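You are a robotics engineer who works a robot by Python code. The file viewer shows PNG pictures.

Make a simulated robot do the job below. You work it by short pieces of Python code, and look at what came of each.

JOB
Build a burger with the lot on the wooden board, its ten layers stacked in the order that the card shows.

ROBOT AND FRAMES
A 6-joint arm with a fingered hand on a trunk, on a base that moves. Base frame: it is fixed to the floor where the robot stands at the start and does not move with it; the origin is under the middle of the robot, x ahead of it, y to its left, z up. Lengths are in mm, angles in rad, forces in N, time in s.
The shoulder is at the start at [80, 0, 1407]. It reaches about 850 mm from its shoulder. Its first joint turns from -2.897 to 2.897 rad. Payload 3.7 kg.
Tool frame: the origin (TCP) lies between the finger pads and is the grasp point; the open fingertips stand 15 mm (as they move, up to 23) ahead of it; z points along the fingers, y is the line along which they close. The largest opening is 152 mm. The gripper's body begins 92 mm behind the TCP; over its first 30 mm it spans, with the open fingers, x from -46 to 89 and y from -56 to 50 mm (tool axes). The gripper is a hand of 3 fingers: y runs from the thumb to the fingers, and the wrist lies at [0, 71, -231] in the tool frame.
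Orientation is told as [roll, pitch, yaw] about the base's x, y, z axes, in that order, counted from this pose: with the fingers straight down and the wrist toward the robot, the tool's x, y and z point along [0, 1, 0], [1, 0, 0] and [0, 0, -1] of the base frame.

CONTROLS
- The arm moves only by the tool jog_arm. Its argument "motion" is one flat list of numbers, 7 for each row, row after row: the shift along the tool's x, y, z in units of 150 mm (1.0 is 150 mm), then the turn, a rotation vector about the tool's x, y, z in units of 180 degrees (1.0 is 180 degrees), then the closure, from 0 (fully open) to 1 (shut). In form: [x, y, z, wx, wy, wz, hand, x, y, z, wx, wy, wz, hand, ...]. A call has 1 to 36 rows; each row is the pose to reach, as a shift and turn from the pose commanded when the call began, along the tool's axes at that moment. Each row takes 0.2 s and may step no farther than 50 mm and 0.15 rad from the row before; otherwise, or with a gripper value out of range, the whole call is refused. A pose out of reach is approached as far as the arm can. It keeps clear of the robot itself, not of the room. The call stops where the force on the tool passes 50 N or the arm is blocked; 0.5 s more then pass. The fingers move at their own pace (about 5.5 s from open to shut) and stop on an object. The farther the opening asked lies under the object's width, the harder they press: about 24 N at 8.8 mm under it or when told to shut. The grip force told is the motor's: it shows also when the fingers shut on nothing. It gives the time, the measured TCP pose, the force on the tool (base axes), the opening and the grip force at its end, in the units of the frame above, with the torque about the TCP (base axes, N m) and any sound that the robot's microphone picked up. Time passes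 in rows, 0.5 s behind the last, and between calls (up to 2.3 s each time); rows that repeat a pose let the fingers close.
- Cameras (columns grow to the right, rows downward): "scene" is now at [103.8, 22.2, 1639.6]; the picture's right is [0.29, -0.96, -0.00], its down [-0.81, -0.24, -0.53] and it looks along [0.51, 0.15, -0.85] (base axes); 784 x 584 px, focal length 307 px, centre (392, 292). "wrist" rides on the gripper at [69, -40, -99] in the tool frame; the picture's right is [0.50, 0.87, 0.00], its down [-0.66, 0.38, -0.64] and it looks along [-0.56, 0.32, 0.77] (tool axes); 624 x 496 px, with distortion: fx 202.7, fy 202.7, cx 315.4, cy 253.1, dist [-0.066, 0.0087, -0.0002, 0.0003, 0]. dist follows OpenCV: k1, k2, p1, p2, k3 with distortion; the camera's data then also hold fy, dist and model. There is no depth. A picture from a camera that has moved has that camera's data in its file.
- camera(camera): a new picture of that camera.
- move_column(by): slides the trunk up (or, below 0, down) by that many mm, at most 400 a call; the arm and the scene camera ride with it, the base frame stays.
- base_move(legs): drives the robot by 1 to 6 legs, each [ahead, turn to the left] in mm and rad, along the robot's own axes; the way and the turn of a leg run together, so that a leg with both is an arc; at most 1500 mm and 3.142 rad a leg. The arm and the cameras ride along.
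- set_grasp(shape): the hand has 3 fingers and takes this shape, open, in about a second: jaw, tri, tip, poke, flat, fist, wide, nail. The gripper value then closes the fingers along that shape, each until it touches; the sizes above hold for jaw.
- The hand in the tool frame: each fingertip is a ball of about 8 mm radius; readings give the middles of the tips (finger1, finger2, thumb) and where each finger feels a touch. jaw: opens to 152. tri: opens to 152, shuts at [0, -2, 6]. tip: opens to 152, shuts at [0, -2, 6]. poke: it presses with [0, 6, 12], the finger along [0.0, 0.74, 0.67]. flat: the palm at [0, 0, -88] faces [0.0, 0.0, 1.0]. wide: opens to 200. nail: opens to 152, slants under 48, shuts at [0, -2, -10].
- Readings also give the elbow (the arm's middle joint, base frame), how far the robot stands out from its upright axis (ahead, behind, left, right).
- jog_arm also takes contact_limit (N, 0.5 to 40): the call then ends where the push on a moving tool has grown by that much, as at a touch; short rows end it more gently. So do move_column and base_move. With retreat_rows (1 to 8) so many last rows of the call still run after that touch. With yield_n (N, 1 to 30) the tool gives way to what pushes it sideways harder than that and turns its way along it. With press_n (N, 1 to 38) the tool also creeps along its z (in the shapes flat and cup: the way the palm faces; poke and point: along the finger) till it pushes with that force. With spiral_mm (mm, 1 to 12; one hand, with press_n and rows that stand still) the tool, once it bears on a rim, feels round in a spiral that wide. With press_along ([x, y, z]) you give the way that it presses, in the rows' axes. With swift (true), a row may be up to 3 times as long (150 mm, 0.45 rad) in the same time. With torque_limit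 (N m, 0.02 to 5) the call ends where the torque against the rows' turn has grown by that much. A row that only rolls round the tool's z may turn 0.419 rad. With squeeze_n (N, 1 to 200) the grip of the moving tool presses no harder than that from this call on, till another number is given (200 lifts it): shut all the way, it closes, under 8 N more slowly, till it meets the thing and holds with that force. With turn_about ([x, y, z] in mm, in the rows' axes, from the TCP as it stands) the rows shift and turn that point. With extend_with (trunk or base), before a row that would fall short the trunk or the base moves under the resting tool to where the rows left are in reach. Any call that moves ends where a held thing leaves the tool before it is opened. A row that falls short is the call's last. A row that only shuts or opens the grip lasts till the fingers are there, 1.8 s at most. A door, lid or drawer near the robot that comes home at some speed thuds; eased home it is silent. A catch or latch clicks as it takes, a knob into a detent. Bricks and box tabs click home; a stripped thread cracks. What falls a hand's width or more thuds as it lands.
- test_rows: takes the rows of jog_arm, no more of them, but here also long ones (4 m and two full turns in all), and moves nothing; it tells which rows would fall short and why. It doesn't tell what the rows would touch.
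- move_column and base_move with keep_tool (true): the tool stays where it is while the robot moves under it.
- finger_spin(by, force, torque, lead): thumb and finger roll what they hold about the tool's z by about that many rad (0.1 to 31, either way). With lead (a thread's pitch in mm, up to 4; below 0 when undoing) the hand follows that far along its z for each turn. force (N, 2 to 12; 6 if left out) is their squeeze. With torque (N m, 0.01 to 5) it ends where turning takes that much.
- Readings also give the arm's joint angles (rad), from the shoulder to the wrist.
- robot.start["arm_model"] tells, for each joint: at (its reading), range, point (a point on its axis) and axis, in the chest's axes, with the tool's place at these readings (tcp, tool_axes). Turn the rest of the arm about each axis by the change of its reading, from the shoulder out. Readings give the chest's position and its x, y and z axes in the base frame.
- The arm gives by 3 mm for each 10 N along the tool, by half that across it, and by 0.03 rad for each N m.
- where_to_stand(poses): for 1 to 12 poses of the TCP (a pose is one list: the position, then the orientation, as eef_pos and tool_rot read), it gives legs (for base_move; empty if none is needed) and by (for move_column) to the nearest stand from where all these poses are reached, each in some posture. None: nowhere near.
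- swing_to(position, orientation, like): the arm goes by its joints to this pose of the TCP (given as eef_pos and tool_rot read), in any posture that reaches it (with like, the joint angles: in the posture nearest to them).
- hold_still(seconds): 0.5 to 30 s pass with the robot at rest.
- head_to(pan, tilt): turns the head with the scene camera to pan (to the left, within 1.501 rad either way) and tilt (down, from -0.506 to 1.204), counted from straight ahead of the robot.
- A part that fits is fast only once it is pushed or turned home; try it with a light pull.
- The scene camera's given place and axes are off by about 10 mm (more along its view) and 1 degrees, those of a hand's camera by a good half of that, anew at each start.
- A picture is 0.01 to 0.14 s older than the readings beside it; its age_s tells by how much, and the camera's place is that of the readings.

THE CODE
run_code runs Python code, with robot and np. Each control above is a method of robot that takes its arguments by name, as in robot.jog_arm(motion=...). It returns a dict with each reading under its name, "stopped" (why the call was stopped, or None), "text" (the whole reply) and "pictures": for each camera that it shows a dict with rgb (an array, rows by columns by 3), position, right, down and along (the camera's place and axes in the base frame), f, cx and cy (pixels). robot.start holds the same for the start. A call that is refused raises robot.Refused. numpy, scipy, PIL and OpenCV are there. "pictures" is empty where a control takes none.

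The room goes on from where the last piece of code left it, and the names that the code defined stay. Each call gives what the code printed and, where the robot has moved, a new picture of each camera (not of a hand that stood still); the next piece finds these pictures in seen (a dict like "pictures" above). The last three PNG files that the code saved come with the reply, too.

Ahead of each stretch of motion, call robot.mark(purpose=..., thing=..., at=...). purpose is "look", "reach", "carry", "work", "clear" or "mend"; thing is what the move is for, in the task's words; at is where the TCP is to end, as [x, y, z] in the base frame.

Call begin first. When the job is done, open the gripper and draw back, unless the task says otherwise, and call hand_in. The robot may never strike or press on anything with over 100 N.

Request:
begin()

```text
The code runs in /workdir/runs/start0.
t: 0.0
eef_pos: [542.1, -143.0, 923.3]
tool_rot: [0.0, -0.001, 0.001]
ft_force: [0.4, -0.5, 0.2]
torque: [0.0, -0.04, -0.01]
width: 151.6
grip_force: 0.0
shape: jaw
fingertips: [[72.9, 42.4, 6.0], [-73.0, 42.1, 5.7], [0.2, -83.6, 6.5]]
joint angles: [0.264, 0.99, 0.0, 0.346, -0.187, -2.011, -0.284]
elbow: [373.7, -79.9, 1248.3]
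trunk travel left (down, up): [-767.0, 73.0]
robot x, y, heading: [2.6, -3.1, 0.0]
stands out: [669.0, 268.0, 304.0, 304.0]
chest position: [0.4, -0.6, 1405.8]
chest axes: [[1.0, 0.0, 0.0], [0.0, 1.0, 0.0001], [0.0, -0.0001, 1.0]]
head pan, tilt: [0.293, 1.011]
at 0 s; pictures: scene, wrist
```

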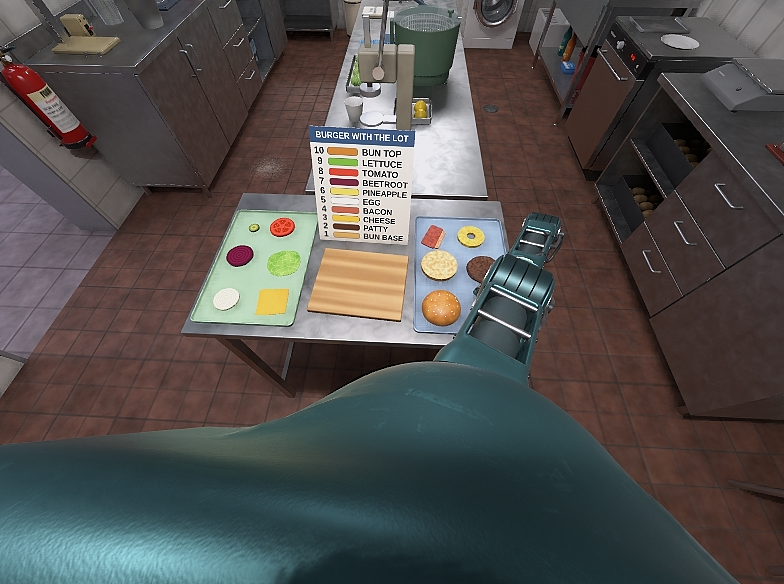

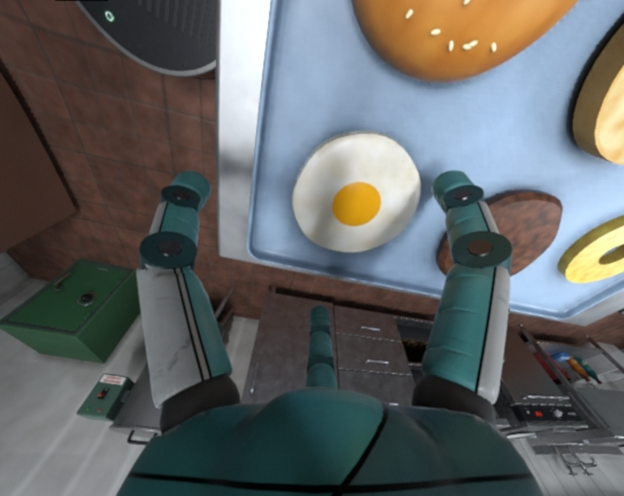

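```python
from PIL import Image
import cv2, json
s=robot.start
print({k:v for k,v in s.items() if k not in('pictures',)})
for n,p in s['pictures'].items():
    print(n,{k:v for k,v in p.items() if k!='rgb'})
def zoom(p,box,sc,name):
    im=Image.fromarray(p['rgb']).crop(box)
    im=im.resize((im.width*sc,im.height*sc),Image.LANCZOS); im.save(name)
P0=s['pictures']['scene'];W0=s['pictures']['wrist']
zoom(P0,(170,110,570,370),4,'a.png')
zoom(W0,(0,0,624,496),2,'b.png')
```

```text
{'stopped': None, 'text': 't: 0.0\neef_pos: [542.1, -143.0, 923.3]\ntool_rot: [0.0, -0.001, 0.001]\nft_force: [0.4, -0.5, 0.2]\ntorque: [0.0, -0.04, -0.01]\nwidth: 151.6\ngrip_force: 0.0\nshape: jaw\nfingertips: [[72.9, 42.4, 6.0], [-73.0, 42.1, 5.7], [0.2, -83.6, 6.5]]\njoint angles: [0.264, 0.99, 0.0, 0.346, -0.187, -2.011, -0.284]\nelbow: [373.7, -79.9, 1248.3]\ntrunk travel left (down, up): [-767.0, 73.0]\nrobot x, y, heading: [2.6, -3.1, 0.0]\nstands out: [669.0, 268.0, 304.0, 304.0]\nchest position: [0.4, -0.6, 1405.8]\nchest axes: [[1.0, 0.0, 0.0], [0.0, 1.0, 0.0001], [0.0, -0.0001, 1.0]]\nhead pan, tilt: [0.293, 1.011]', 't': 0.0, 'eef_pos': [542.1, -143.0, 923.3], 'tool_rot': [0.0, -0.001, 0.001], 'ft_force': [0.4, -0.5, 0.2], 'torque': [0.0, -0.04, -0.01], 'width': 151.6, 'grip_force': 0.0, 'shape': 'jaw', 'fingertips': [[72.9, 42.4, 6.0], [-73.0, 42.1, 5.7], [0.2, -83.6, 6.5]], 'joint angles': [0.264, 0.99, 0.0, 0.346, -0.187, -2.011, -0.284], 'elbow': [373.7, -79.9, 1248.3], 'trunk travel left (down, up)': [-767.0, 73.0], 'robot x, y, heading': [2.6, -3.1, 0.0], 'stands out': [669.0, 268.0, 304.0, 304.0], 'chest position': [0.4, -0.6, 1405.8], 'chest axes': [[1.0, 0.0, 0.0], [0.0, 1.0, 0.0001], [0.0, -0.0001, 1.0]], 'head pan, tilt': [0.293, 1.011], 'arm_model': {'at': [0.26354, 0.98943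, 0.0, 0.34645, -0.18605, -2.0101, -0.28362], 'range': [[-2.86234, 2.86234], [-1.15192, 2.16421], [0.0, 0.0], [0.03491, 2.56563], [-2.86234, 2.86234], [-2.00713, 0.95993], [-3.00197, 3.00197]], 'point': [[79.9, 0.1, 98.3], [79.9, 0.1, 0.1], [162.6, -22.2, -56.2], [373.9, -79.2, -158.0], [444.7, -98.3, -211.6], [611.8, -143.4, -253.0], [566.8, -143.4, -306.7]], 'axis': [[0.0, -0.0001, -1.0], [-0.2604, -0.9655, 0.0], [0.0, 0.0, 0.0], [-0.2604, -0.9655, 0.0], [0.939, -0.2533, -0.2327], [-0.2144, -0.96, 0.18], [-0.6428, -0.0001, -0.7661]], 'slides': [False, False, False, False, False, False, False], 'tcp': [541.1, -143.4, -483.6], 'tool_axes': [[0.0, 1.0, -0.0001], [1.0, 0.0, 0.0], [0.0, -0.0001, -1.0]]}}
scene {'position': array([ 103.8,   22.2, 1639.6]), 'right': array([ 2.891e-01, -9.573e-01, -1.000e-04]), 'down': array([-0.8114, -0.245 , -0.5308]), 'along': array([ 0.5081,  0.1535, -0.8475]), 'f': 307.1, 'cx': 392.0, 'cy': 292.0, 'age_s': 0.041}
wrist {'position': array([ 501.9,  -75.3, 1023.4]), 'right': array([8.658e-01, 5.003e-01, 5.000e-04]), 'down': array([ 0.3824, -0.6625,  0.6441]), 'along': array([ 0.3226, -0.5574, -0.765 ]), 'f': 202.7, 'cx': 315.4, 'cy': 253.1, 'fy': 202.7, 'dist': array([-0.066 ,  0.0087, -0.0002,  0.0003,  0.    ]), 'model': 'radial', 'age_s': 0.023}
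at 0 s; pictures: a.png, b.png
```

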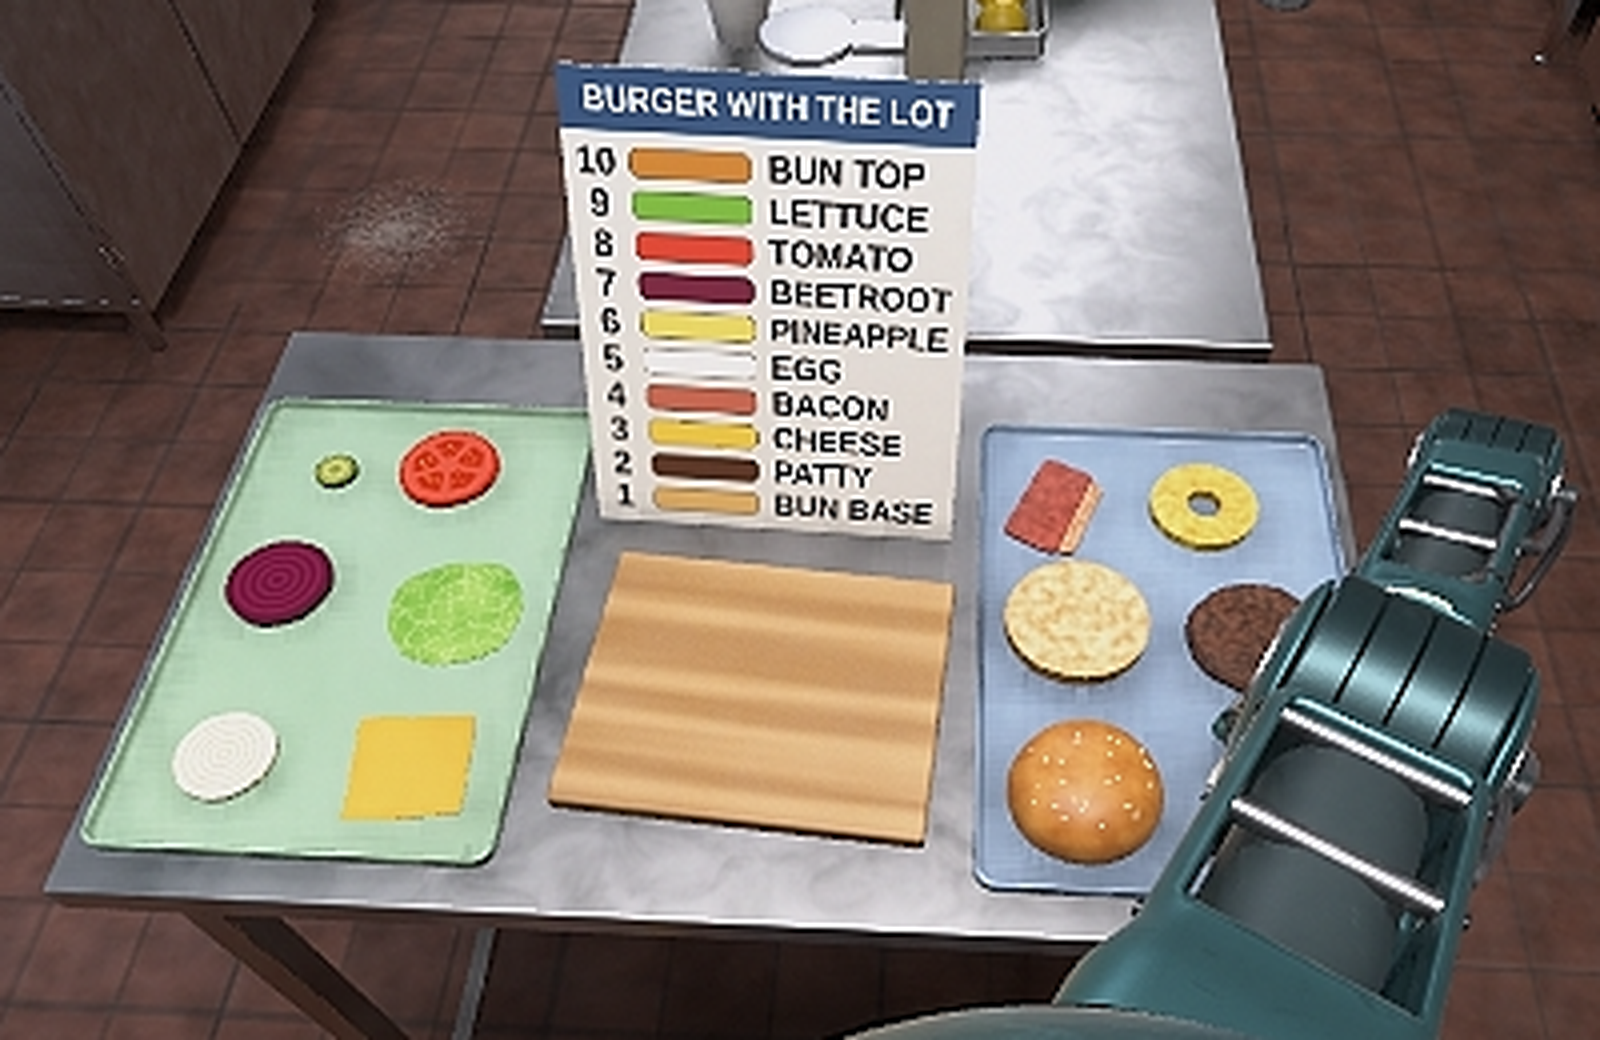

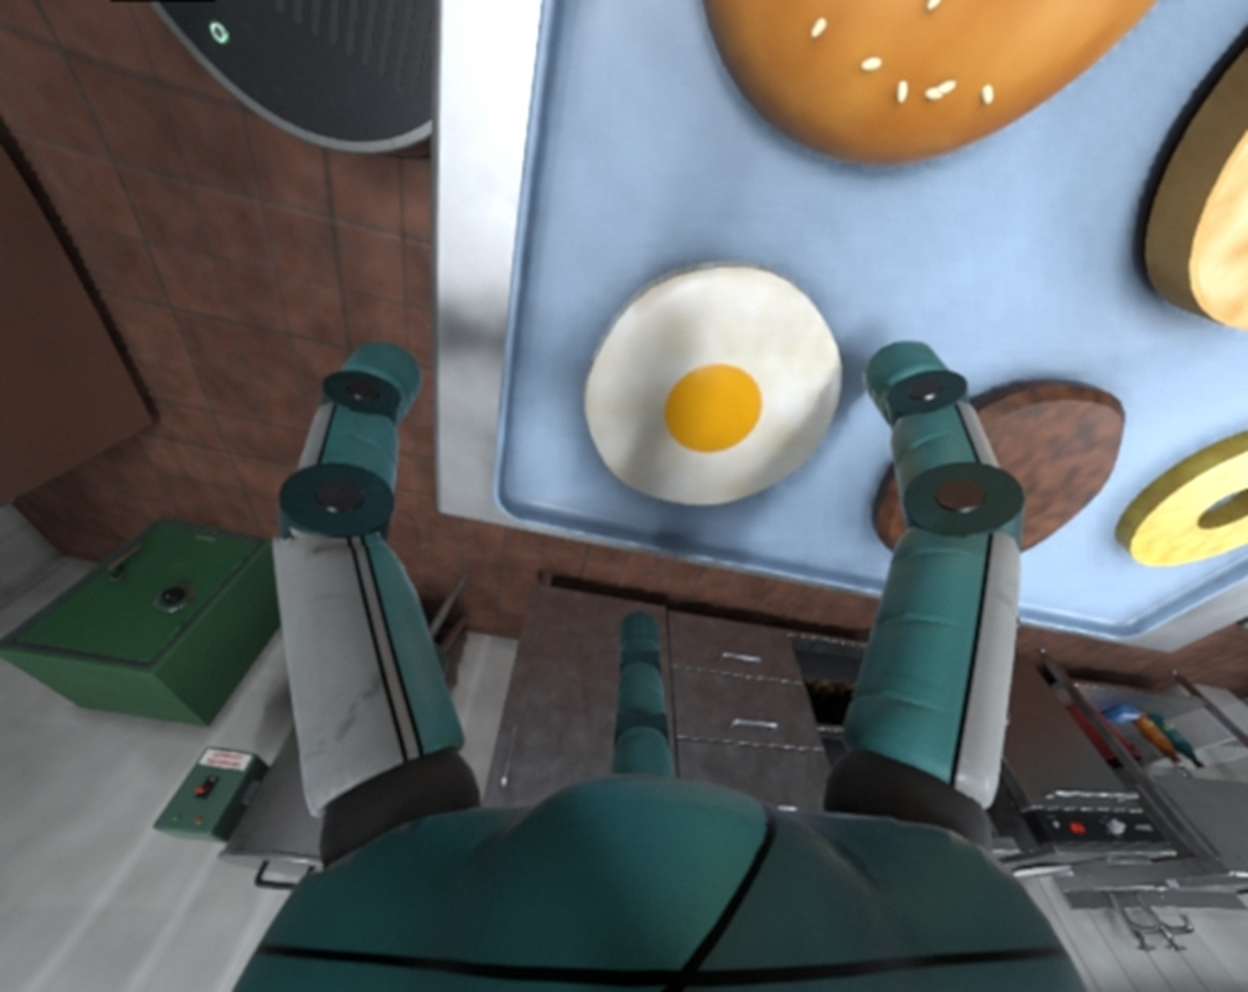

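```python
def ray(p,u,v):
    if 'dist' in p:
        K=np.array([[p['f'],0,p['cx']],[0,p['fy'],p['cy']],[0,0,1]])
        x,y=cv2.undistortPointsIter(np.array([[[u,v]]],float),K,np.array(p['dist']),None,None,(3,100,1e-9))[0,0]
    else:
        x,y=(u-p['cx'])/p['f'],(v-p['cy'])/p['f']
    d=np.array(p['along'])+x*np.array(p['right'])+y*np.array(p['down'])
    return np.array(p['position'],float),d/np.linalg.norm(d)
def onz(p,u,v,z):
    o,d=ray(p,u,v); return o+d*(z-o[2])/d[2]
def proj(p,X):
    X=np.atleast_2d(X)-p['position']
    x=X@p['right'];y=X@p['down'];z=X@p['along']
    x=x/z;y=y/z
    if 'dist' in p:
        k1,k2,p1,p2,k3=p['dist'];r2=x*x+y*y
        f=1+k1*r2+k2*r2**2+k3*r2**3
        x,y=x*f+2*p1*x*y+p2*(r2+2*x*x),y*f+p1*(r2+2*y*y)+2*p2*x*y
        return np.c_[x*p['f']+p['cx'],y*p['fy']+p['cy']]
    return np.c_[x*p['f']+p['cx'],y*p['f']+p['cy']]
def tri(*obs):
    A=np.zeros((3,3));b=np.zeros(3);rs=[]
    for p,u,v in obs:
        o,d=ray(p,u,v);M=np.eye(3)-np.outer(d,d);A+=M;b+=M@o;rs.append((o,M))
    X=np.linalg.solve(A,b)
    return X.round(1),[round(float(np.linalg.norm(M@(X-o))),1) for o,M in rs]
print(tri((P0,471,235.5),(W0,617,253)))
print(tri((P0,500,219.3),(W0,567.5,317.5)))
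def ortho(p,z,xr,yr,sc=2,name=None):
    # top view: x up, y left
    xs=np.arange(xr[1],xr[0],-1/sc);ys=np.arange(yr[1],yr[0],-1/sc)
    X,Y=np.meshgrid(xs,ys,indexing='ij')
    Pn=np.c_[X.ravel(),Y.ravel(),np.full(X.size,z)]
    uv=proj(p,Pn).astype(np.float32)
    uv[((Pn-p['position'])@p['along'])<=5]=-10
    im=cv2.remap(np.ascontiguousarray(p['rgb']),uv[:,0].reshape(X.shape),uv[:,1].reshape(X.shape),cv2.INTER_CUBIC)
    if name:
        im2=im.copy()
        for x in range(int(np.ceil(xr[0]/50))*50,int(xr[1]),50):
            r=int((xr[1]-x)*sc);cv2.line(im2,(0,r),(im2.shape[1],r),(0,0,0),1);cv2.putText(im2,str(x),(2,r-2),0,0.45,(255,0,255),1)
        for y in range(int(np.ceil(yr[0]/50))*50,int(yr[1]),50):
            c=int((yr[1]-y)*sc);cv2.line(im2,(c,0),(c,im2.shape[0]),(0,0,0),1);cv2.putText(im2,str(y),(c+2,12),0,0.45,(255,0,255),1)
        Image.fromarray(im2).save(name)
    return im
zoom(P0,(400,205,530,345),9,'a.png')
zoom(P0,(185,200,325,335),9,'b.png')
```

```text
(array([845.8, -23.4, 877.2]), [3.2, 3.2])
(array([ 948.8, -106.3,  878.3]), [3.4, 3.4])
at 0 s; pictures: a.png, b.png
```

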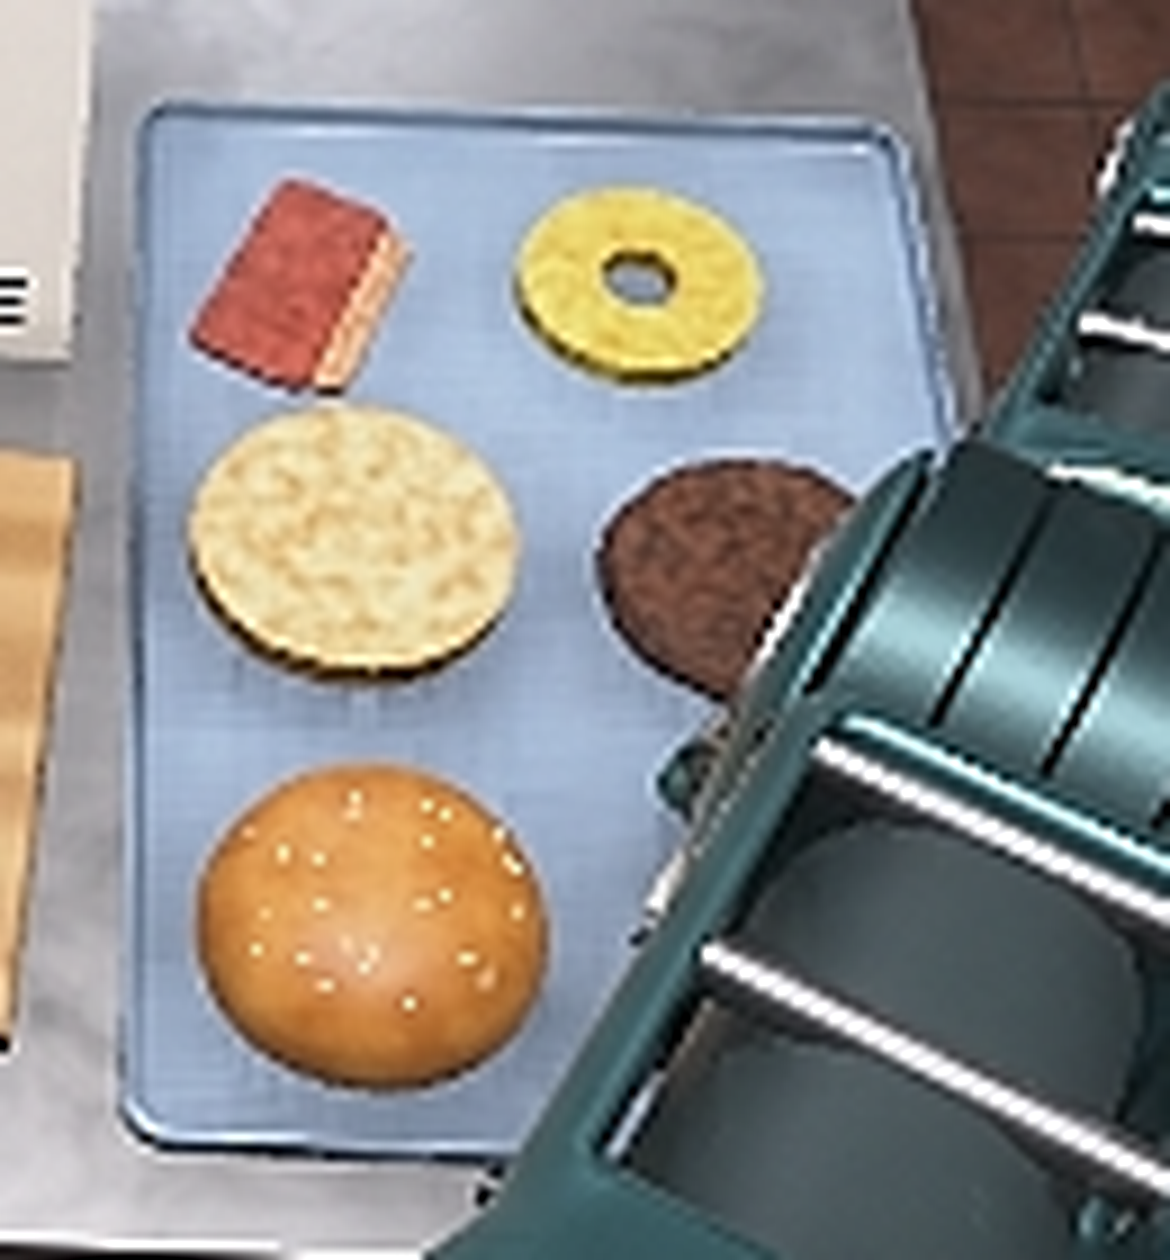

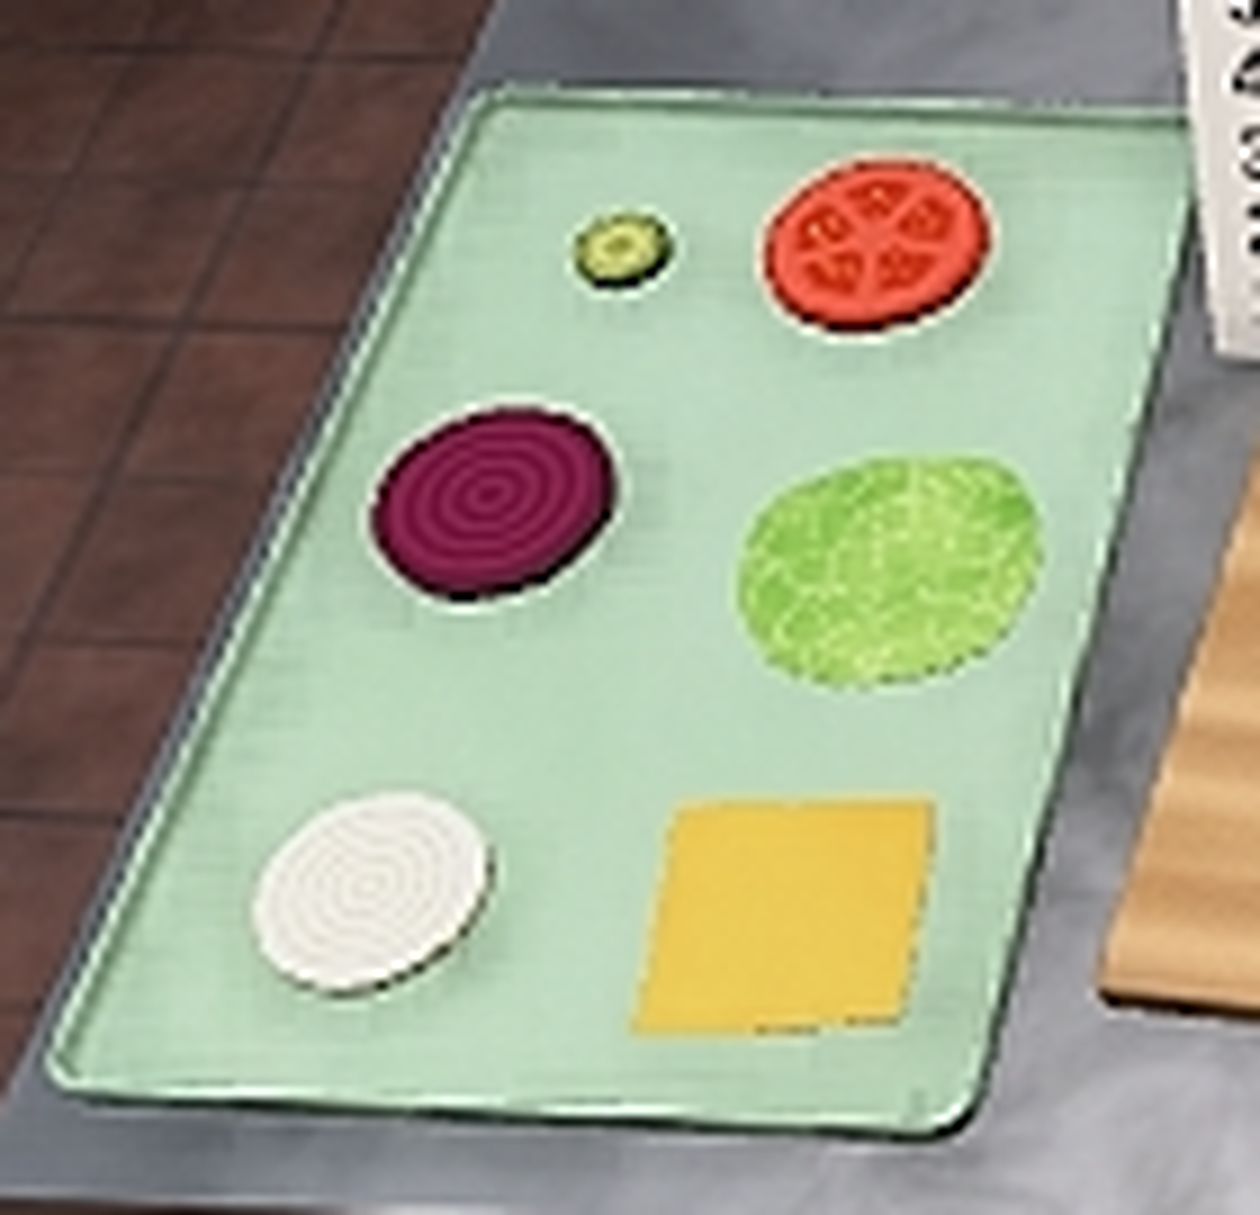

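```python
ortho(P0,868,(330,1000),(-250,720),1.6,'a.png');
ortho(W0,868,(420,1000),(-280,120),2,'b.png');
for t in s['fingertips']:
    X=np.array(s['eef_pos'])+np.array([t[1],t[0],-t[2]])
    print(t,proj(W0,X),proj(P0,X))
```

```text
[72.9, 42.4, 6.0] [[453.04110383 178.39088177]] [[474.91724616 297.82326375]]
[-73.0, 42.1, 5.7] [[316.28358136 314.36179986]] [[529.53710188 311.413418  ]]
[0.2, -83.6, 6.5] [[182.95397383 177.85517366]] [[496.26644039 346.53345404]]
at 0 s; pictures: a.png, b.png
```

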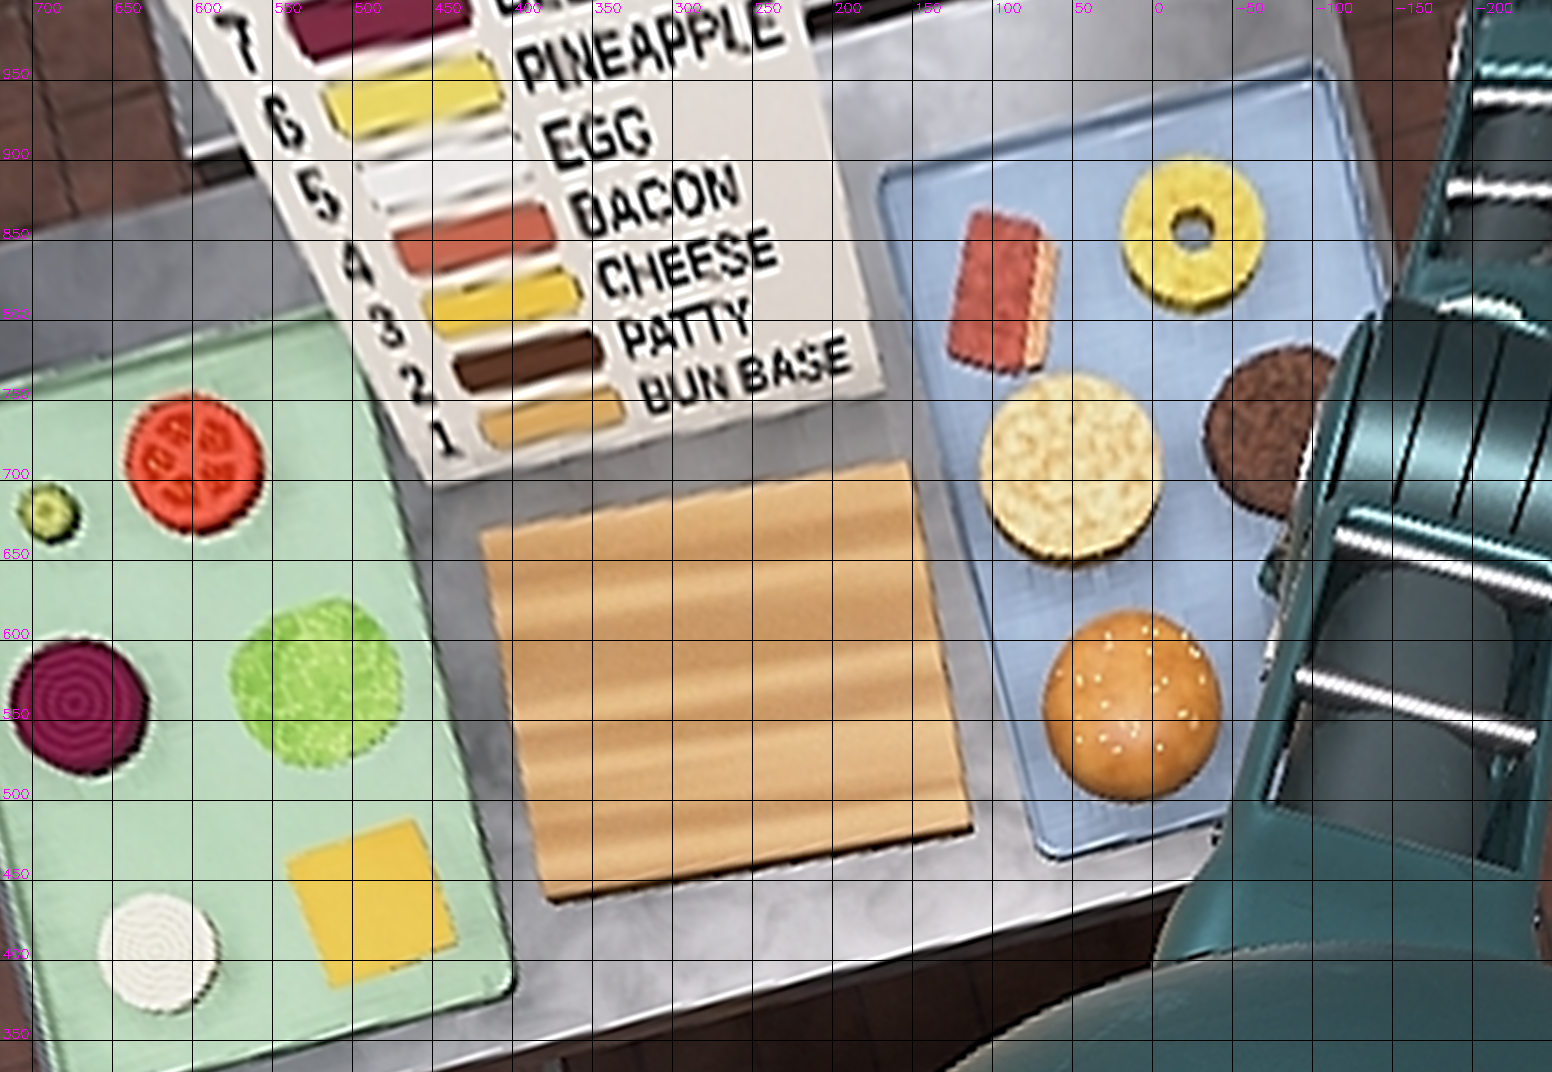

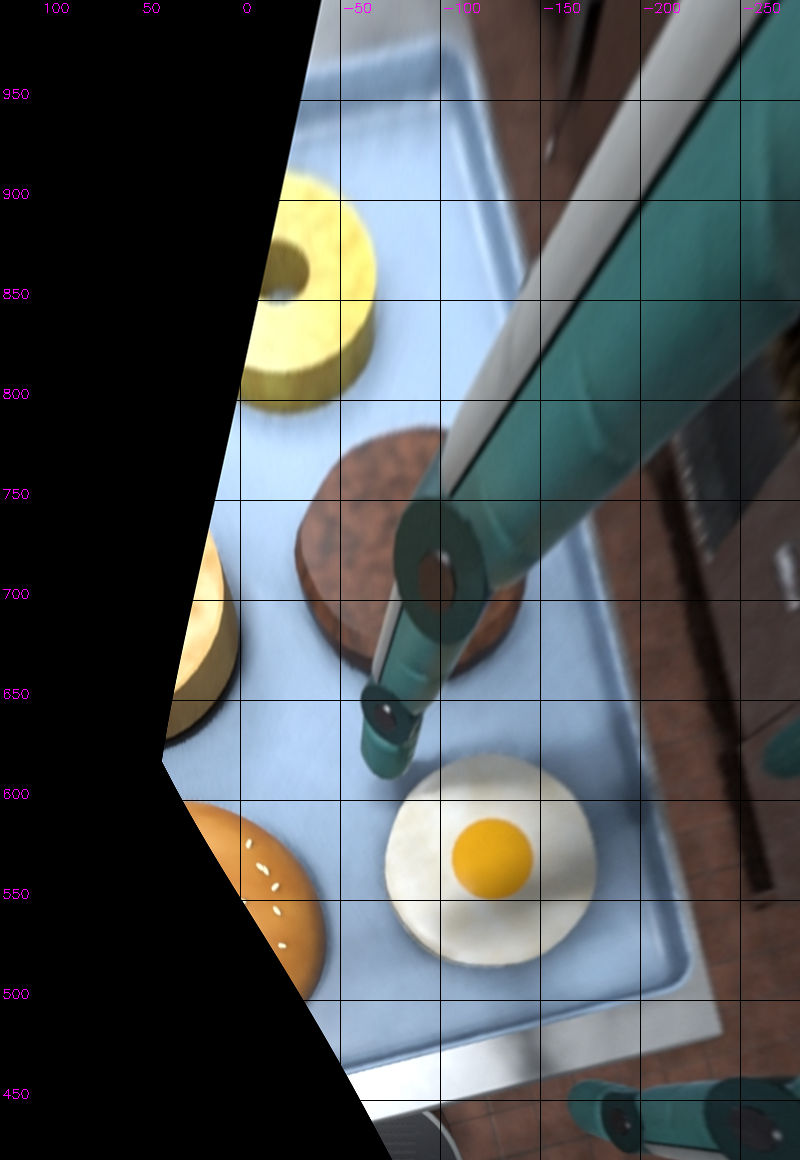

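```python
from scipy.spatial.transform import Rotation as Rot
from scipy.optimize import least_squares
AM=s['arm_model']
R0=np.array([[0,1,0],[1,0,0],[0,0,-1.]]).T
def Rof(rpy): return Rot.from_euler('xyz',rpy).as_matrix()@R0
JI=[0,1,3,4,5,6]
lo=np.array([AM['range'][i][0] for i in JI]);hi=np.array([AM['range'][i][1] for i in JI])
AX=[np.array(AM['axis'][i])/np.linalg.norm(AM['axis'][i]) for i in JI];PT=[np.array(AM['point'][i]) for i in JI];AT=np.array([AM['at'][i] for i in JI])
def rod(a,t):
    K=np.array([[0,-a[2],a[1]],[a[2],0,-a[0]],[-a[1],a[0],0]]);return np.eye(3)+np.sin(t)*K+(1-np.cos(t))*K@K
def fk(q,pts=False):
    R=np.eye(3);t=np.zeros(3);L=[]
    for a,p,d in zip(AX,PT,q-AT):
        L.append(R@p+t)
        r=rod(a,d);t=t+R@(p-r@p);R=R@r
    X=R@np.array(AM['tcp'])+t;Rt=R@np.array(AM['tool_axes']).T
    return (X,Rt,L) if pts else (X,Rt)
def ik(X,Rt,chest,head,q0):
    Rc=rod(np.array([0,0,1.]),head);Xc=Rc.T@(np.array(X)-chest);Rtc=Rc.T@Rt
    def f(q):
        x,r=fk(q);return np.r_[x-Xc,300*Rot.from_matrix(r@Rtc.T).as_rotvec()]
    o=least_squares(f,np.clip(q0,lo+1e-3,hi-1e-3),bounds=(lo,hi),max_nfev=60)
    return o.x,np.linalg.norm(o.fun)
items=dict(base=(695,50),patty=(725,-85),cheese=(435,487),bacon=(815,92),egg=(568,-125),pine=(848,-24),beet=(555,668),tomato=(707,595),lettuce=(573,522),top=(545,13),board=(570,268))
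for yaw in(2.1,2.6,-1.7,-2.1):
    poses=[[x,y,885,0,0,yaw] for x,y in items.values()]+[[570,268,1050,0,0,yaw]]
    try:
        r=robot.where_to_stand(poses=poses);print(yaw,r['text'])
    except Exception as e: print(yaw,e)
# card geometry
bl=onz(P0,320.5,239,868);br=onz(P0,407.5,245,868);print(bl,br,np.linalg.norm(bl-br))
for z in (1100,1150,1200,1250):
    a=onz(P0,309,126,z);b=onz(P0,415,131,z);print(z,a.round(),b.round(),np.linalg.norm(a-b))
```

```text
2.1 legs: None
by: None
2.6 legs: None
by: None
-1.7 legs: None
by: None
-2.1 legs: None
by: None
[696.71118594 449.57683129 868.        ] [755.1722698  165.87156771 868.        ] 289.66597126054216
1100 [ 940.  547. 1100.] [1009.  222. 1100.] 332.3106823909911
1150 [ 862.  498. 1150.] [ 925.  203. 1150.] 301.5183656386753
1200 [ 785.  449. 1200.] [ 841.  185. 1200.] 270.72604888635965
1250 [ 707.  401. 1250.] [ 758.  166. 1250.] 239.93373213404396
at 0 s; pictures: scene, wrist
```

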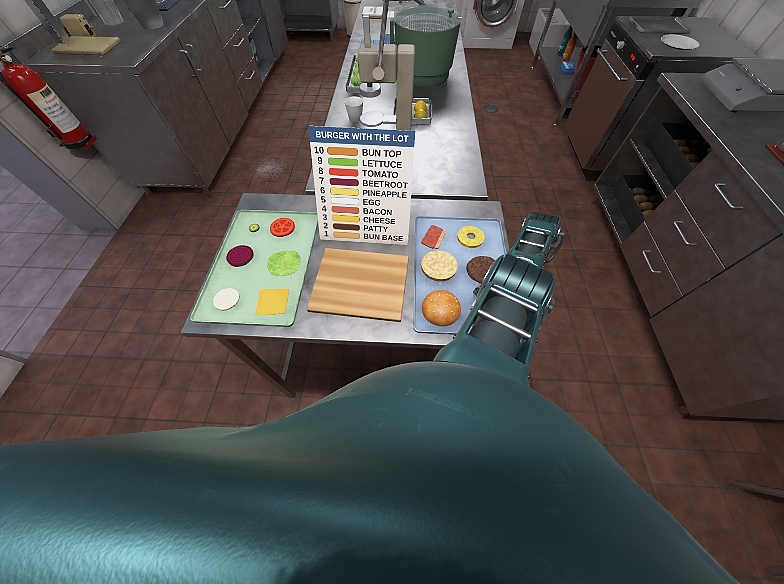

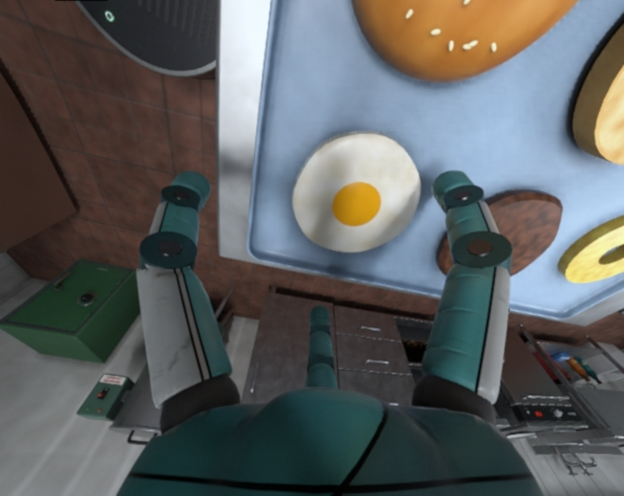

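```python
for cz in (1406,1330,1270,1220):
  for z in (885,1040):
    out=[]
    for yaw in (0,0.8,1.4,1.8,2.1,2.4,2.7,2.9):
        ok=[]
        q=AT.copy();
        for r_ in range(700,280,-15):
            best=None
            for q0 in (q,np.array([0,0.8,0.8,np.sin(yaw)*0.6,-1.3,yaw]),np.array([0,0.8,0.8,-np.sin(yaw)*0.6,-1.3,-yaw])):
                qq,e=ik([80+r_,0,z],Rof([0,0,yaw]),np.array([0,0,cz]),0,q0)
                if e<1: best=qq;break
            if best is not None: ok.append(r_);q=best
        out.append((yaw,(min(ok),max(ok)) if ok else None))
    print(cz,z,out)
```

```text
1406 885 [(0, (460, 460)), (0.8, (460, 475)), (1.4, (355, 505)), (1.8, (295, 535)), (2.1, (295, 565)), (2.4, (295, 580)), (2.7, (295, 595)), (2.9, (295, 595))]
1406 1040 [(0, None), (0.8, None), (1.4, (535, 565)), (1.8, (460, 595)), (2.1, (385, 625)), (2.4, (310, 640)), (2.7, (295, 655)), (2.9, (295, 655))]
1330 885 [(0, None), (0.8, None), (1.4, (475, 550)), (1.8, (340, 580)), (2.1, (295, 595)), (2.4, (295, 610)), (2.7, (295, 625)), (2.9, (295, 625))]
1330 1040 [(0, None), (0.8, (550, 550)), (1.4, (580, 580)), (1.8, (535, 610)), (2.1, (490, 625)), (2.4, (445, 655)), (2.7, (430, 655)), (2.9, (415, 670))]
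1270 885 [(0, None), (0.8, (535, 535)), (1.4, (520, 565)), (1.8, (445, 595)), (2.1, (355, 610)), (2.4, (295, 625)), (2.7, (295, 640)), (2.9, (295, 655))]
1270 1040 [(0, None), (0.8, None), (1.4, None), (1.8, (565, 610)), (2.1, (520, 640)), (2.4, (505, 655)), (2.7, (490, 670)), (2.9, (490, 670))]
1220 885 [(0, None), (0.8, None), (1.4, (550, 580)), (1.8, (490, 610)), (2.1, (430, 625)), (2.4, (385, 640)), (2.7, (340, 655)), (2.9, (325, 655))]
1220 1040 [(0, None), (0.8, None), (1.4, None), (1.8, (580, 610)), (2.1, (550, 625)), (2.4, (535, 655)), (2.7, (520, 655)), (2.9, (520, 670))]
at 0 s; pictures: none, as the robot has not moved
```

```python
def poses_for(names,sh,rel):
    out=[]
    for n in names:
        x,y=items[n];a=np.arctan2(y-sh[1],x-sh[0])+rel
        out.append([x,y,885,0,0,float((a+np.pi)%(2*np.pi)-np.pi)])
        if n=='board': out.append([x,y,1030,0,0,out[-1][5]])
    return out
for rel in(-2.6,2.6):
    print(rel,'all',robot.where_to_stand(poses=poses_for(list(items),(277,180),rel))['text'])
    print(rel,'A',robot.where_to_stand(poses=poses_for(['base','patty','cheese','bacon','egg','pine','board'],(250,60),rel))['text'])
    print(rel,'B',robot.where_to_stand(poses=poses_for(['beet','tomato','lettuce','top','board'],(240,220),rel))['text'])
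for r_ in (240,270,300,330,360):
    for z in (885,980,1030):
        print(r_,z,robot.where_to_stand(poses=[[80+r_,0,z,0,0,-2.6]])['text'].replace('\n',' '))
for uv in[(80,3),(100,37),(140,65),(180,76),(215,66)]:
    print([onz(W0,*uv,z).round() for z in (100,200,300)])
```

```text
-2.6 all legs: None
by: None
-2.6 A legs: [[0.0, 0.244], [309.2, 0.0], [0.0, -0.244]]
by: 0.0
-2.6 B legs: [[0.0, 0.927], [375.0, 0.0], [0.0, -1.189]]
by: 0.0
2.6 all legs: None
by: None
2.6 A legs: [[0.0, 0.244], [309.2, 0.0], [0.0, -0.244]]
by: 0.0
2.6 B legs: [[0.0, 0.927], [375.0, 0.0], [0.0, -0.665]]
by: 0.0
240 885 legs: [] by: 0.0
240 980 legs: [] by: 0.0
240 1030 legs: [[-75.0, 0.0]] by: 0.0
270 885 legs: [] by: 0.0
270 980 legs: [] by: 0.0
270 1030 legs: [] by: 0.0
300 885 legs: [] by: 0.0
300 980 legs: [] by: 0.0
300 1030 legs: [] by: 0.0
330 885 legs: [] by: 0.0
330 980 legs: [] by: 0.0
330 1030 legs: [] by: 0.0
360 885 legs: [] by: 0.0
360 980 legs: [] by: 0.0
360 1030 legs: [] by: 0.0
[array([-252., -234.,  100.]), array([-171., -217.,  200.]), array([ -89., -200.,  300.])]
[array([-206., -291.,  100.]), array([-130., -267.,  200.]), array([ -53., -244.,  300.])]
[array([ -80., -306.,  100.]), array([ -17., -281.,  200.]), array([  46., -256.,  300.])]
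[array([  55., -272.,  100.]), array([ 103., -251.,  200.]), array([ 152., -230.,  300.])]
[array([ 161., -185.,  100.]), array([ 198., -173.,  200.]), array([ 235., -161.,  300.])]
at 0 s; pictures: scene, wrist
```

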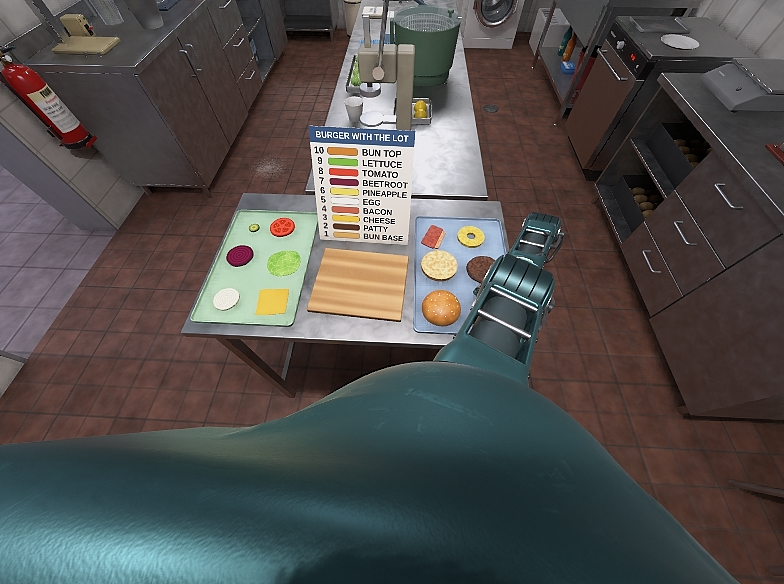

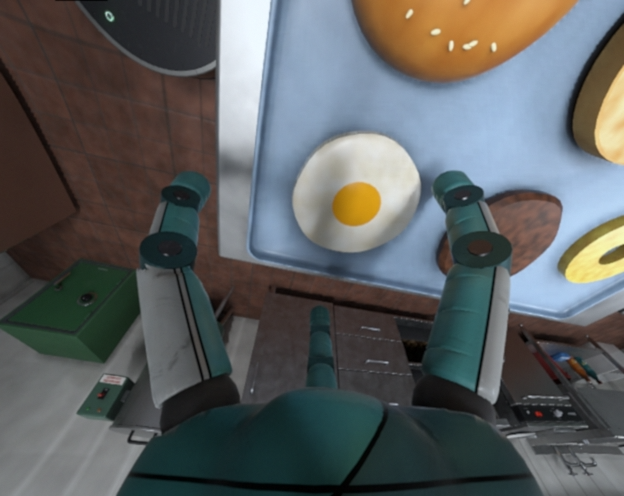

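```python
from scipy.spatial.transform import Slerp
ST={'r':s}
LOG=[]
def upd(r,show=True):
    ST['r']=r;LOG.append(r)
    if show:
        keys=['t','stopped','eef_pos','tool_rot','ft_force','torque','width','grip_force','fingertips','joint angles','chest position']
        print({k:r.get(k) for k in keys})
        known=('t:','eef_pos','tool_rot','ft_force','torque:','width','grip_force','shape','fingertips','joint angles','elbow','trunk travel','robot x','stands out','chest ','head pan')
        ex=[l for l in r['text'].split('\n') if not l.startswith(known)]
        if ex: print('  ',ex)
    return r
def cur():
    r=ST['r'];return np.array(r['eef_pos'],float),Rof(r['tool_rot'])
def rows_of(poses,cl,ref=None):
    X0,Rc=ref if ref is not None else cur();out=[];prev=np.zeros(3)
    cl=np.broadcast_to(cl,(len(poses),))
    for (X,R),c in zip(poses,cl):
        rv=Rot.from_matrix(Rc.T@R).as_rotvec()
        n=np.linalg.norm(rv)
        if n>1e-6:
            alt=rv*(1-2*np.pi/n)
            if np.linalg.norm(alt-prev)<np.linalg.norm(rv-prev): rv=alt
        prev=rv
        out+=list(Rc.T@(np.array(X)-X0)/150)+list(rv/np.pi)+[float(c)]
    return [float(v) for v in out]
def clo(w): return float(np.clip(1-w/152,0,1))
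def qnow(): return np.array(ST['r']['joint angles'])[JI]
def chest():
    r=ST['r'];a=r['chest axes'][0];return np.array(r['chest position']),np.arctan2(a[1],a[0])
goal=np.array([458,-173,1005.]);gy=-0.43-2.55
qg,e=ik(goal,Rof([0,0,gy]),*chest(),np.array([0.4,0.5,1.2,-0.4,-1.2,2.4]));print(qg,e,qnow())
N=26;poses=[]
for i in range(1,N+1):
    t=i/N;u=t-0.25*np.sin(2*np.pi*t)/(2*np.pi)
    X,R=fk(AT+(qg-AT)*u)
    Xw=cur()[0]+(goal-cur()[0])*u; Xw[2]=923.3+(1005-923.3)*u
    poses.append((Xw,R))
    tips=[(Xw+R@np.array(tp))[2]-8 for tp in s['fingertips']]
    q_,e=ik(Xw,R,*chest(),AT+(qg-AT)*u)
    print(i,(X+chest()[0]).round(),Rot.from_matrix(R@R0.T).as_euler('xyz').round(2),round(min(tips)),q_.round(2),round(e,1))
m1=rows_of(poses,clo(132))
print(robot.test_rows(motion=m1)['text'])
```

```text
[ 0.53838756  0.3090766   1.97194525  0.43067237 -1.69799145  2.62681298] 7.463300208970056e-11 [ 0.264  0.99   0.346 -0.187 -2.011 -0.284]
1 [ 549. -154.  921.] [-0.04 -0.04 -0.08] 908 [ 0.26  0.98  0.37 -0.16 -2.01 -0.18] 10.1
2 [ 555. -163.  920.] [-0.08 -0.08 -0.15] 907 [ 0.26  0.96  0.4  -0.14 -2.01 -0.09] 19.4
3 [ 560. -173.  919.] [-0.12 -0.13 -0.23] 905 [ 0.25  0.94  0.45 -0.11 -2.01  0.02] 28.1
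4 [ 565. -183.  920.] [-0.15 -0.18 -0.32] 904 [ 0.25  0.91  0.52 -0.08 -2.01  0.13] 36.1
5 [ 569. -194.  921.] [-0.17 -0.23 -0.41] 902 [ 0.24  0.86  0.61 -0.06 -2.01  0.25] 43.0
6 [ 571. -205.  923.] [-0.19 -0.29 -0.51] 901 [ 0.23  0.79  0.74 -0.03 -2.01  0.38] 48.0
7 [ 572. -215.  926.] [-0.2  -0.35 -0.62] 900 [ 0.22  0.7   0.91 -0.01 -2.01  0.52] 50.1
8 [ 571. -226.  929.] [-0.19 -0.41 -0.74] 899 [ 0.21  0.61  1.09  0.01 -2.01  0.66] 48.4
9 [ 569. -236.  933.] [-0.18 -0.46 -0.88] 898 [ 0.2   0.54  1.23  0.03 -2.01  0.81] 43.5
10 [ 564. -244.  937.] [-0.15 -0.51 -1.03] 898 [ 0.2   0.5   1.34  0.06 -2.01  0.95] 36.5
11 [ 558. -251.  942.] [-0.1  -0.54 -1.19] 900 [ 0.2   0.47  1.43  0.08 -2.01  1.1 ] 28.2
12 [ 550. -257.  946.] [-0.05 -0.57 -1.37] 902 [ 0.2   0.45  1.5   0.11 -2.01  1.25] 19.2
13 [ 541. -260.  951.] [ 0.01 -0.57 -1.55] 905 [ 0.21  0.43  1.57  0.13 -2.01  1.39] 10.0
14 [ 532. -261.  955.] [ 0.06 -0.56 -1.72] 910 [ 0.23  0.43  1.63  0.16 -2.01  1.53] 0.9
15 [ 522. -259.  959.] [ 0.11 -0.53 -1.89] 916 [ 0.24  0.42  1.66  0.17 -1.97  1.66] 0.0
16 [ 512. -256.  962.] [ 0.15 -0.49 -2.05] 922 [ 0.26  0.41  1.7   0.19 -1.94  1.79] 0.0
17 [ 503. -251.  966.] [ 0.18 -0.45 -2.19] 930 [ 0.28  0.4   1.73  0.21 -1.9   1.9 ] 0.0
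18 [ 495. -244.  969.] [ 0.19 -0.39 -2.32] 937 [ 0.3   0.39  1.76  0.23 -1.87  2.01] 0.0
19 [ 487. -236.  973.] [ 0.19 -0.33 -2.43] 945 [ 0.33  0.38  1.8   0.25 -1.85  2.11] 0.0
20 [ 481. -228.  976.] [ 0.18 -0.28 -2.53] 952 [ 0.36  0.37  1.83  0.27 -1.82  2.21] 0.0
21 [ 476. -219.  980.] [ 0.17 -0.22 -2.62] 960 [ 0.38  0.36  1.86  0.29 -1.8   2.29] 0.0
22 [ 471. -210.  985.] [ 0.14 -0.17 -2.7 ] 966 [ 0.41  0.35  1.88  0.32 -1.78  2.37] 0.0
23 [ 467. -201.  989.] [ 0.11 -0.12 -2.78] 973 [ 0.44  0.34  1.91  0.35 -1.76  2.44] 0.0
24 [ 464. -192.  994.] [ 0.08 -0.08 -2.85] 979 [ 0.48  0.33  1.93  0.37 -1.74  2.51] 0.0
25 [ 461. -182.  999.] [ 0.04 -0.04 -2.92] 985 [ 0.51  0.32  1.95  0.4  -1.72  2.57] 0.0
26 [ 458. -173. 1005.] [ 0.    0.   -2.98] 990 [ 0.54  0.31  1.97  0.43 -1.7   2.63] 0.0
would fall short: row 1, 2, 3, 4, 5, 6, 7, 8, 9, 10, 11, 12, 13, 14, 15, 16, 17, 18, 19, 20, 21, 22, 23, 24, 25, 26 (row 1: joint 5 at its end (1 is at the shoulder); short by 4.0 mm and 0.087 rad; another posture of the arm reaches the last pose; with extend_with the robot looks for a place from which the rows are in reach)
fingertips at the last pose, as now bent (base frame): [[427.0, -252.0, 999.0], [404.0, -108.0, 999.0], [540.0, -160.0, 999.0]]
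at 0 s; pictures: scene, wrist
```

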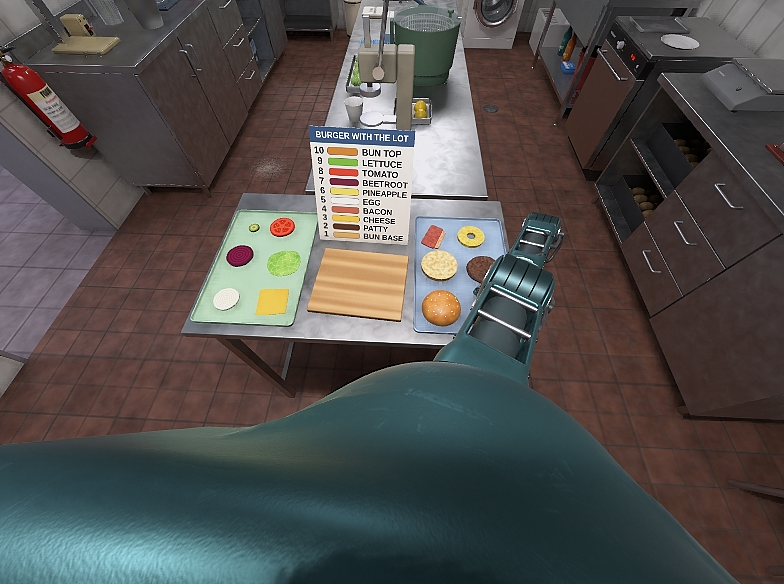

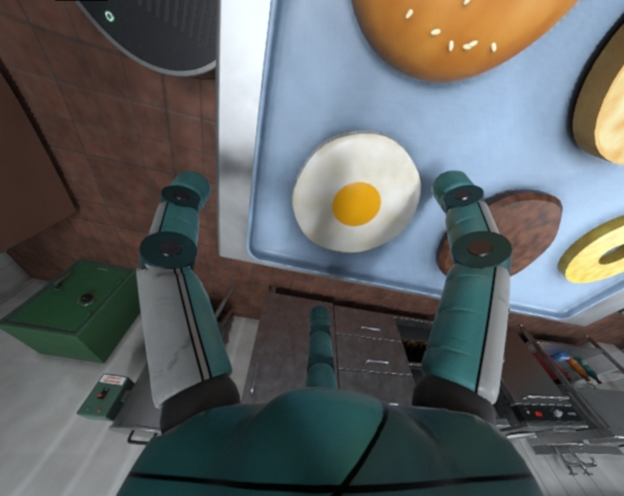

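```python
N=26;poses=[]
off=cur()[0]-(fk(AT)[0]+chest()[0])
for i in range(1,N+1):
    t=i/N;u=t-0.25*np.sin(2*np.pi*t)/(2*np.pi)
    q=AT+(qg-AT)*u
    q[1]+=0.12*np.sin(np.pi*u**0.9); q[0]-=0.15*np.sin(np.pi*u)
    X,R=fk(q);Xw=X+chest()[0]+off
    poses.append((Xw,R))
    tips=np.array([(Xw+R@np.array(tp)) for tp in s['fingertips']])
    print(i,Xw.round(),Rot.from_matrix(R@R0.T).as_euler('xyz').round(2),tips[tips[:,2].argmin()].round(), round(np.linalg.norm(tips-np.array([540,13,870]),axis=1).min()))
m1=rows_of(poses,clo(134))
print(robot.test_rows(motion=m1)['text'])
```

```text
1 [ 558. -148.  929.] [-0.05 -0.06 -0.06] [ 475. -143.  918.] 124
2 [ 573. -153.  935.] [-0.09 -0.11 -0.12] [ 491. -143.  920.] 143
3 [ 587. -157.  942.] [-0.12 -0.17 -0.19] [ 507. -142.  921.] 163
4 [ 600. -161.  950.] [-0.15 -0.24 -0.26] [ 523. -141.  924.] 165
5 [ 612. -166.  958.] [-0.16 -0.3  -0.34] [ 538. -140.  927.] 164
6 [ 622. -170.  967.] [-0.17 -0.37 -0.43] [ 553. -139.  931.] 164
7 [ 631. -174.  976.] [-0.17 -0.43 -0.53] [ 567. -138.  935.] 166
8 [ 637. -178.  986.] [-0.15 -0.5  -0.65] [ 581. -136.  940.] 170
9 [ 641. -182.  995.] [-0.11 -0.55 -0.79] [ 593. -135.  945.] 174
10 [ 642. -187. 1003.] [-0.06 -0.59 -0.94] [ 603. -134.  951.] 179
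11 [ 639. -191. 1009.] [ 0.   -0.62 -1.11] [ 611. -134.  955.] 184
12 [ 633. -195. 1014.] [ 0.07 -0.63 -1.29] [ 616. -134.  960.] 188
13 [ 624. -199. 1017.] [ 0.14 -0.62 -1.47] [ 619. -135.  964.] 192
14 [ 613. -203. 1019.] [ 0.2  -0.59 -1.65] [ 619. -137.  967.] 195
15 [ 599. -205. 1019.] [ 0.24 -0.54 -1.81] [ 617. -139.  970.] 198
16 [ 584. -207. 1017.] [ 0.27 -0.49 -1.97] [ 613. -142.  972.] 200
17 [ 569. -208. 1015.] [ 0.28 -0.43 -2.11] [ 608. -145.  974.] 201
18 [ 553. -207. 1012.] [ 0.28 -0.37 -2.24] [ 601. -148.  976.] 203
19 [ 538. -205. 1009.] [ 0.26 -0.31 -2.35] [ 594. -151.  978.] 204
20 [ 523. -202. 1007.] [ 0.24 -0.25 -2.46] [ 586. -154.  980.] 205
21 [ 510. -199. 1005.] [ 0.21 -0.2  -2.56] [ 578. -156.  983.] 206
22 [ 498. -194. 1004.] [ 0.17 -0.15 -2.65] [ 570. -157.  985.] 208
23 [ 486. -189. 1004.] [ 0.14 -0.11 -2.74] [ 563. -158.  988.] 209
24 [ 476. -184. 1004.] [ 0.09 -0.07 -2.82] [ 555. -159.  992.] 211
25 [ 467. -178. 1005.] [ 0.05 -0.03 -2.9 ] [ 548. -159.  995.] 213
26 [ 459. -172. 1006.] [ 0.    0.   -2.98] [ 541. -159. 1000.] 215
every row is in reach
fingertips at the last pose, as now bent (base frame): [[428.0, -251.0, 1000.0], [405.0, -107.0, 1000.0], [541.0, -159.0, 1000.0]]
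at 0 s; pictures: scene, wrist
```

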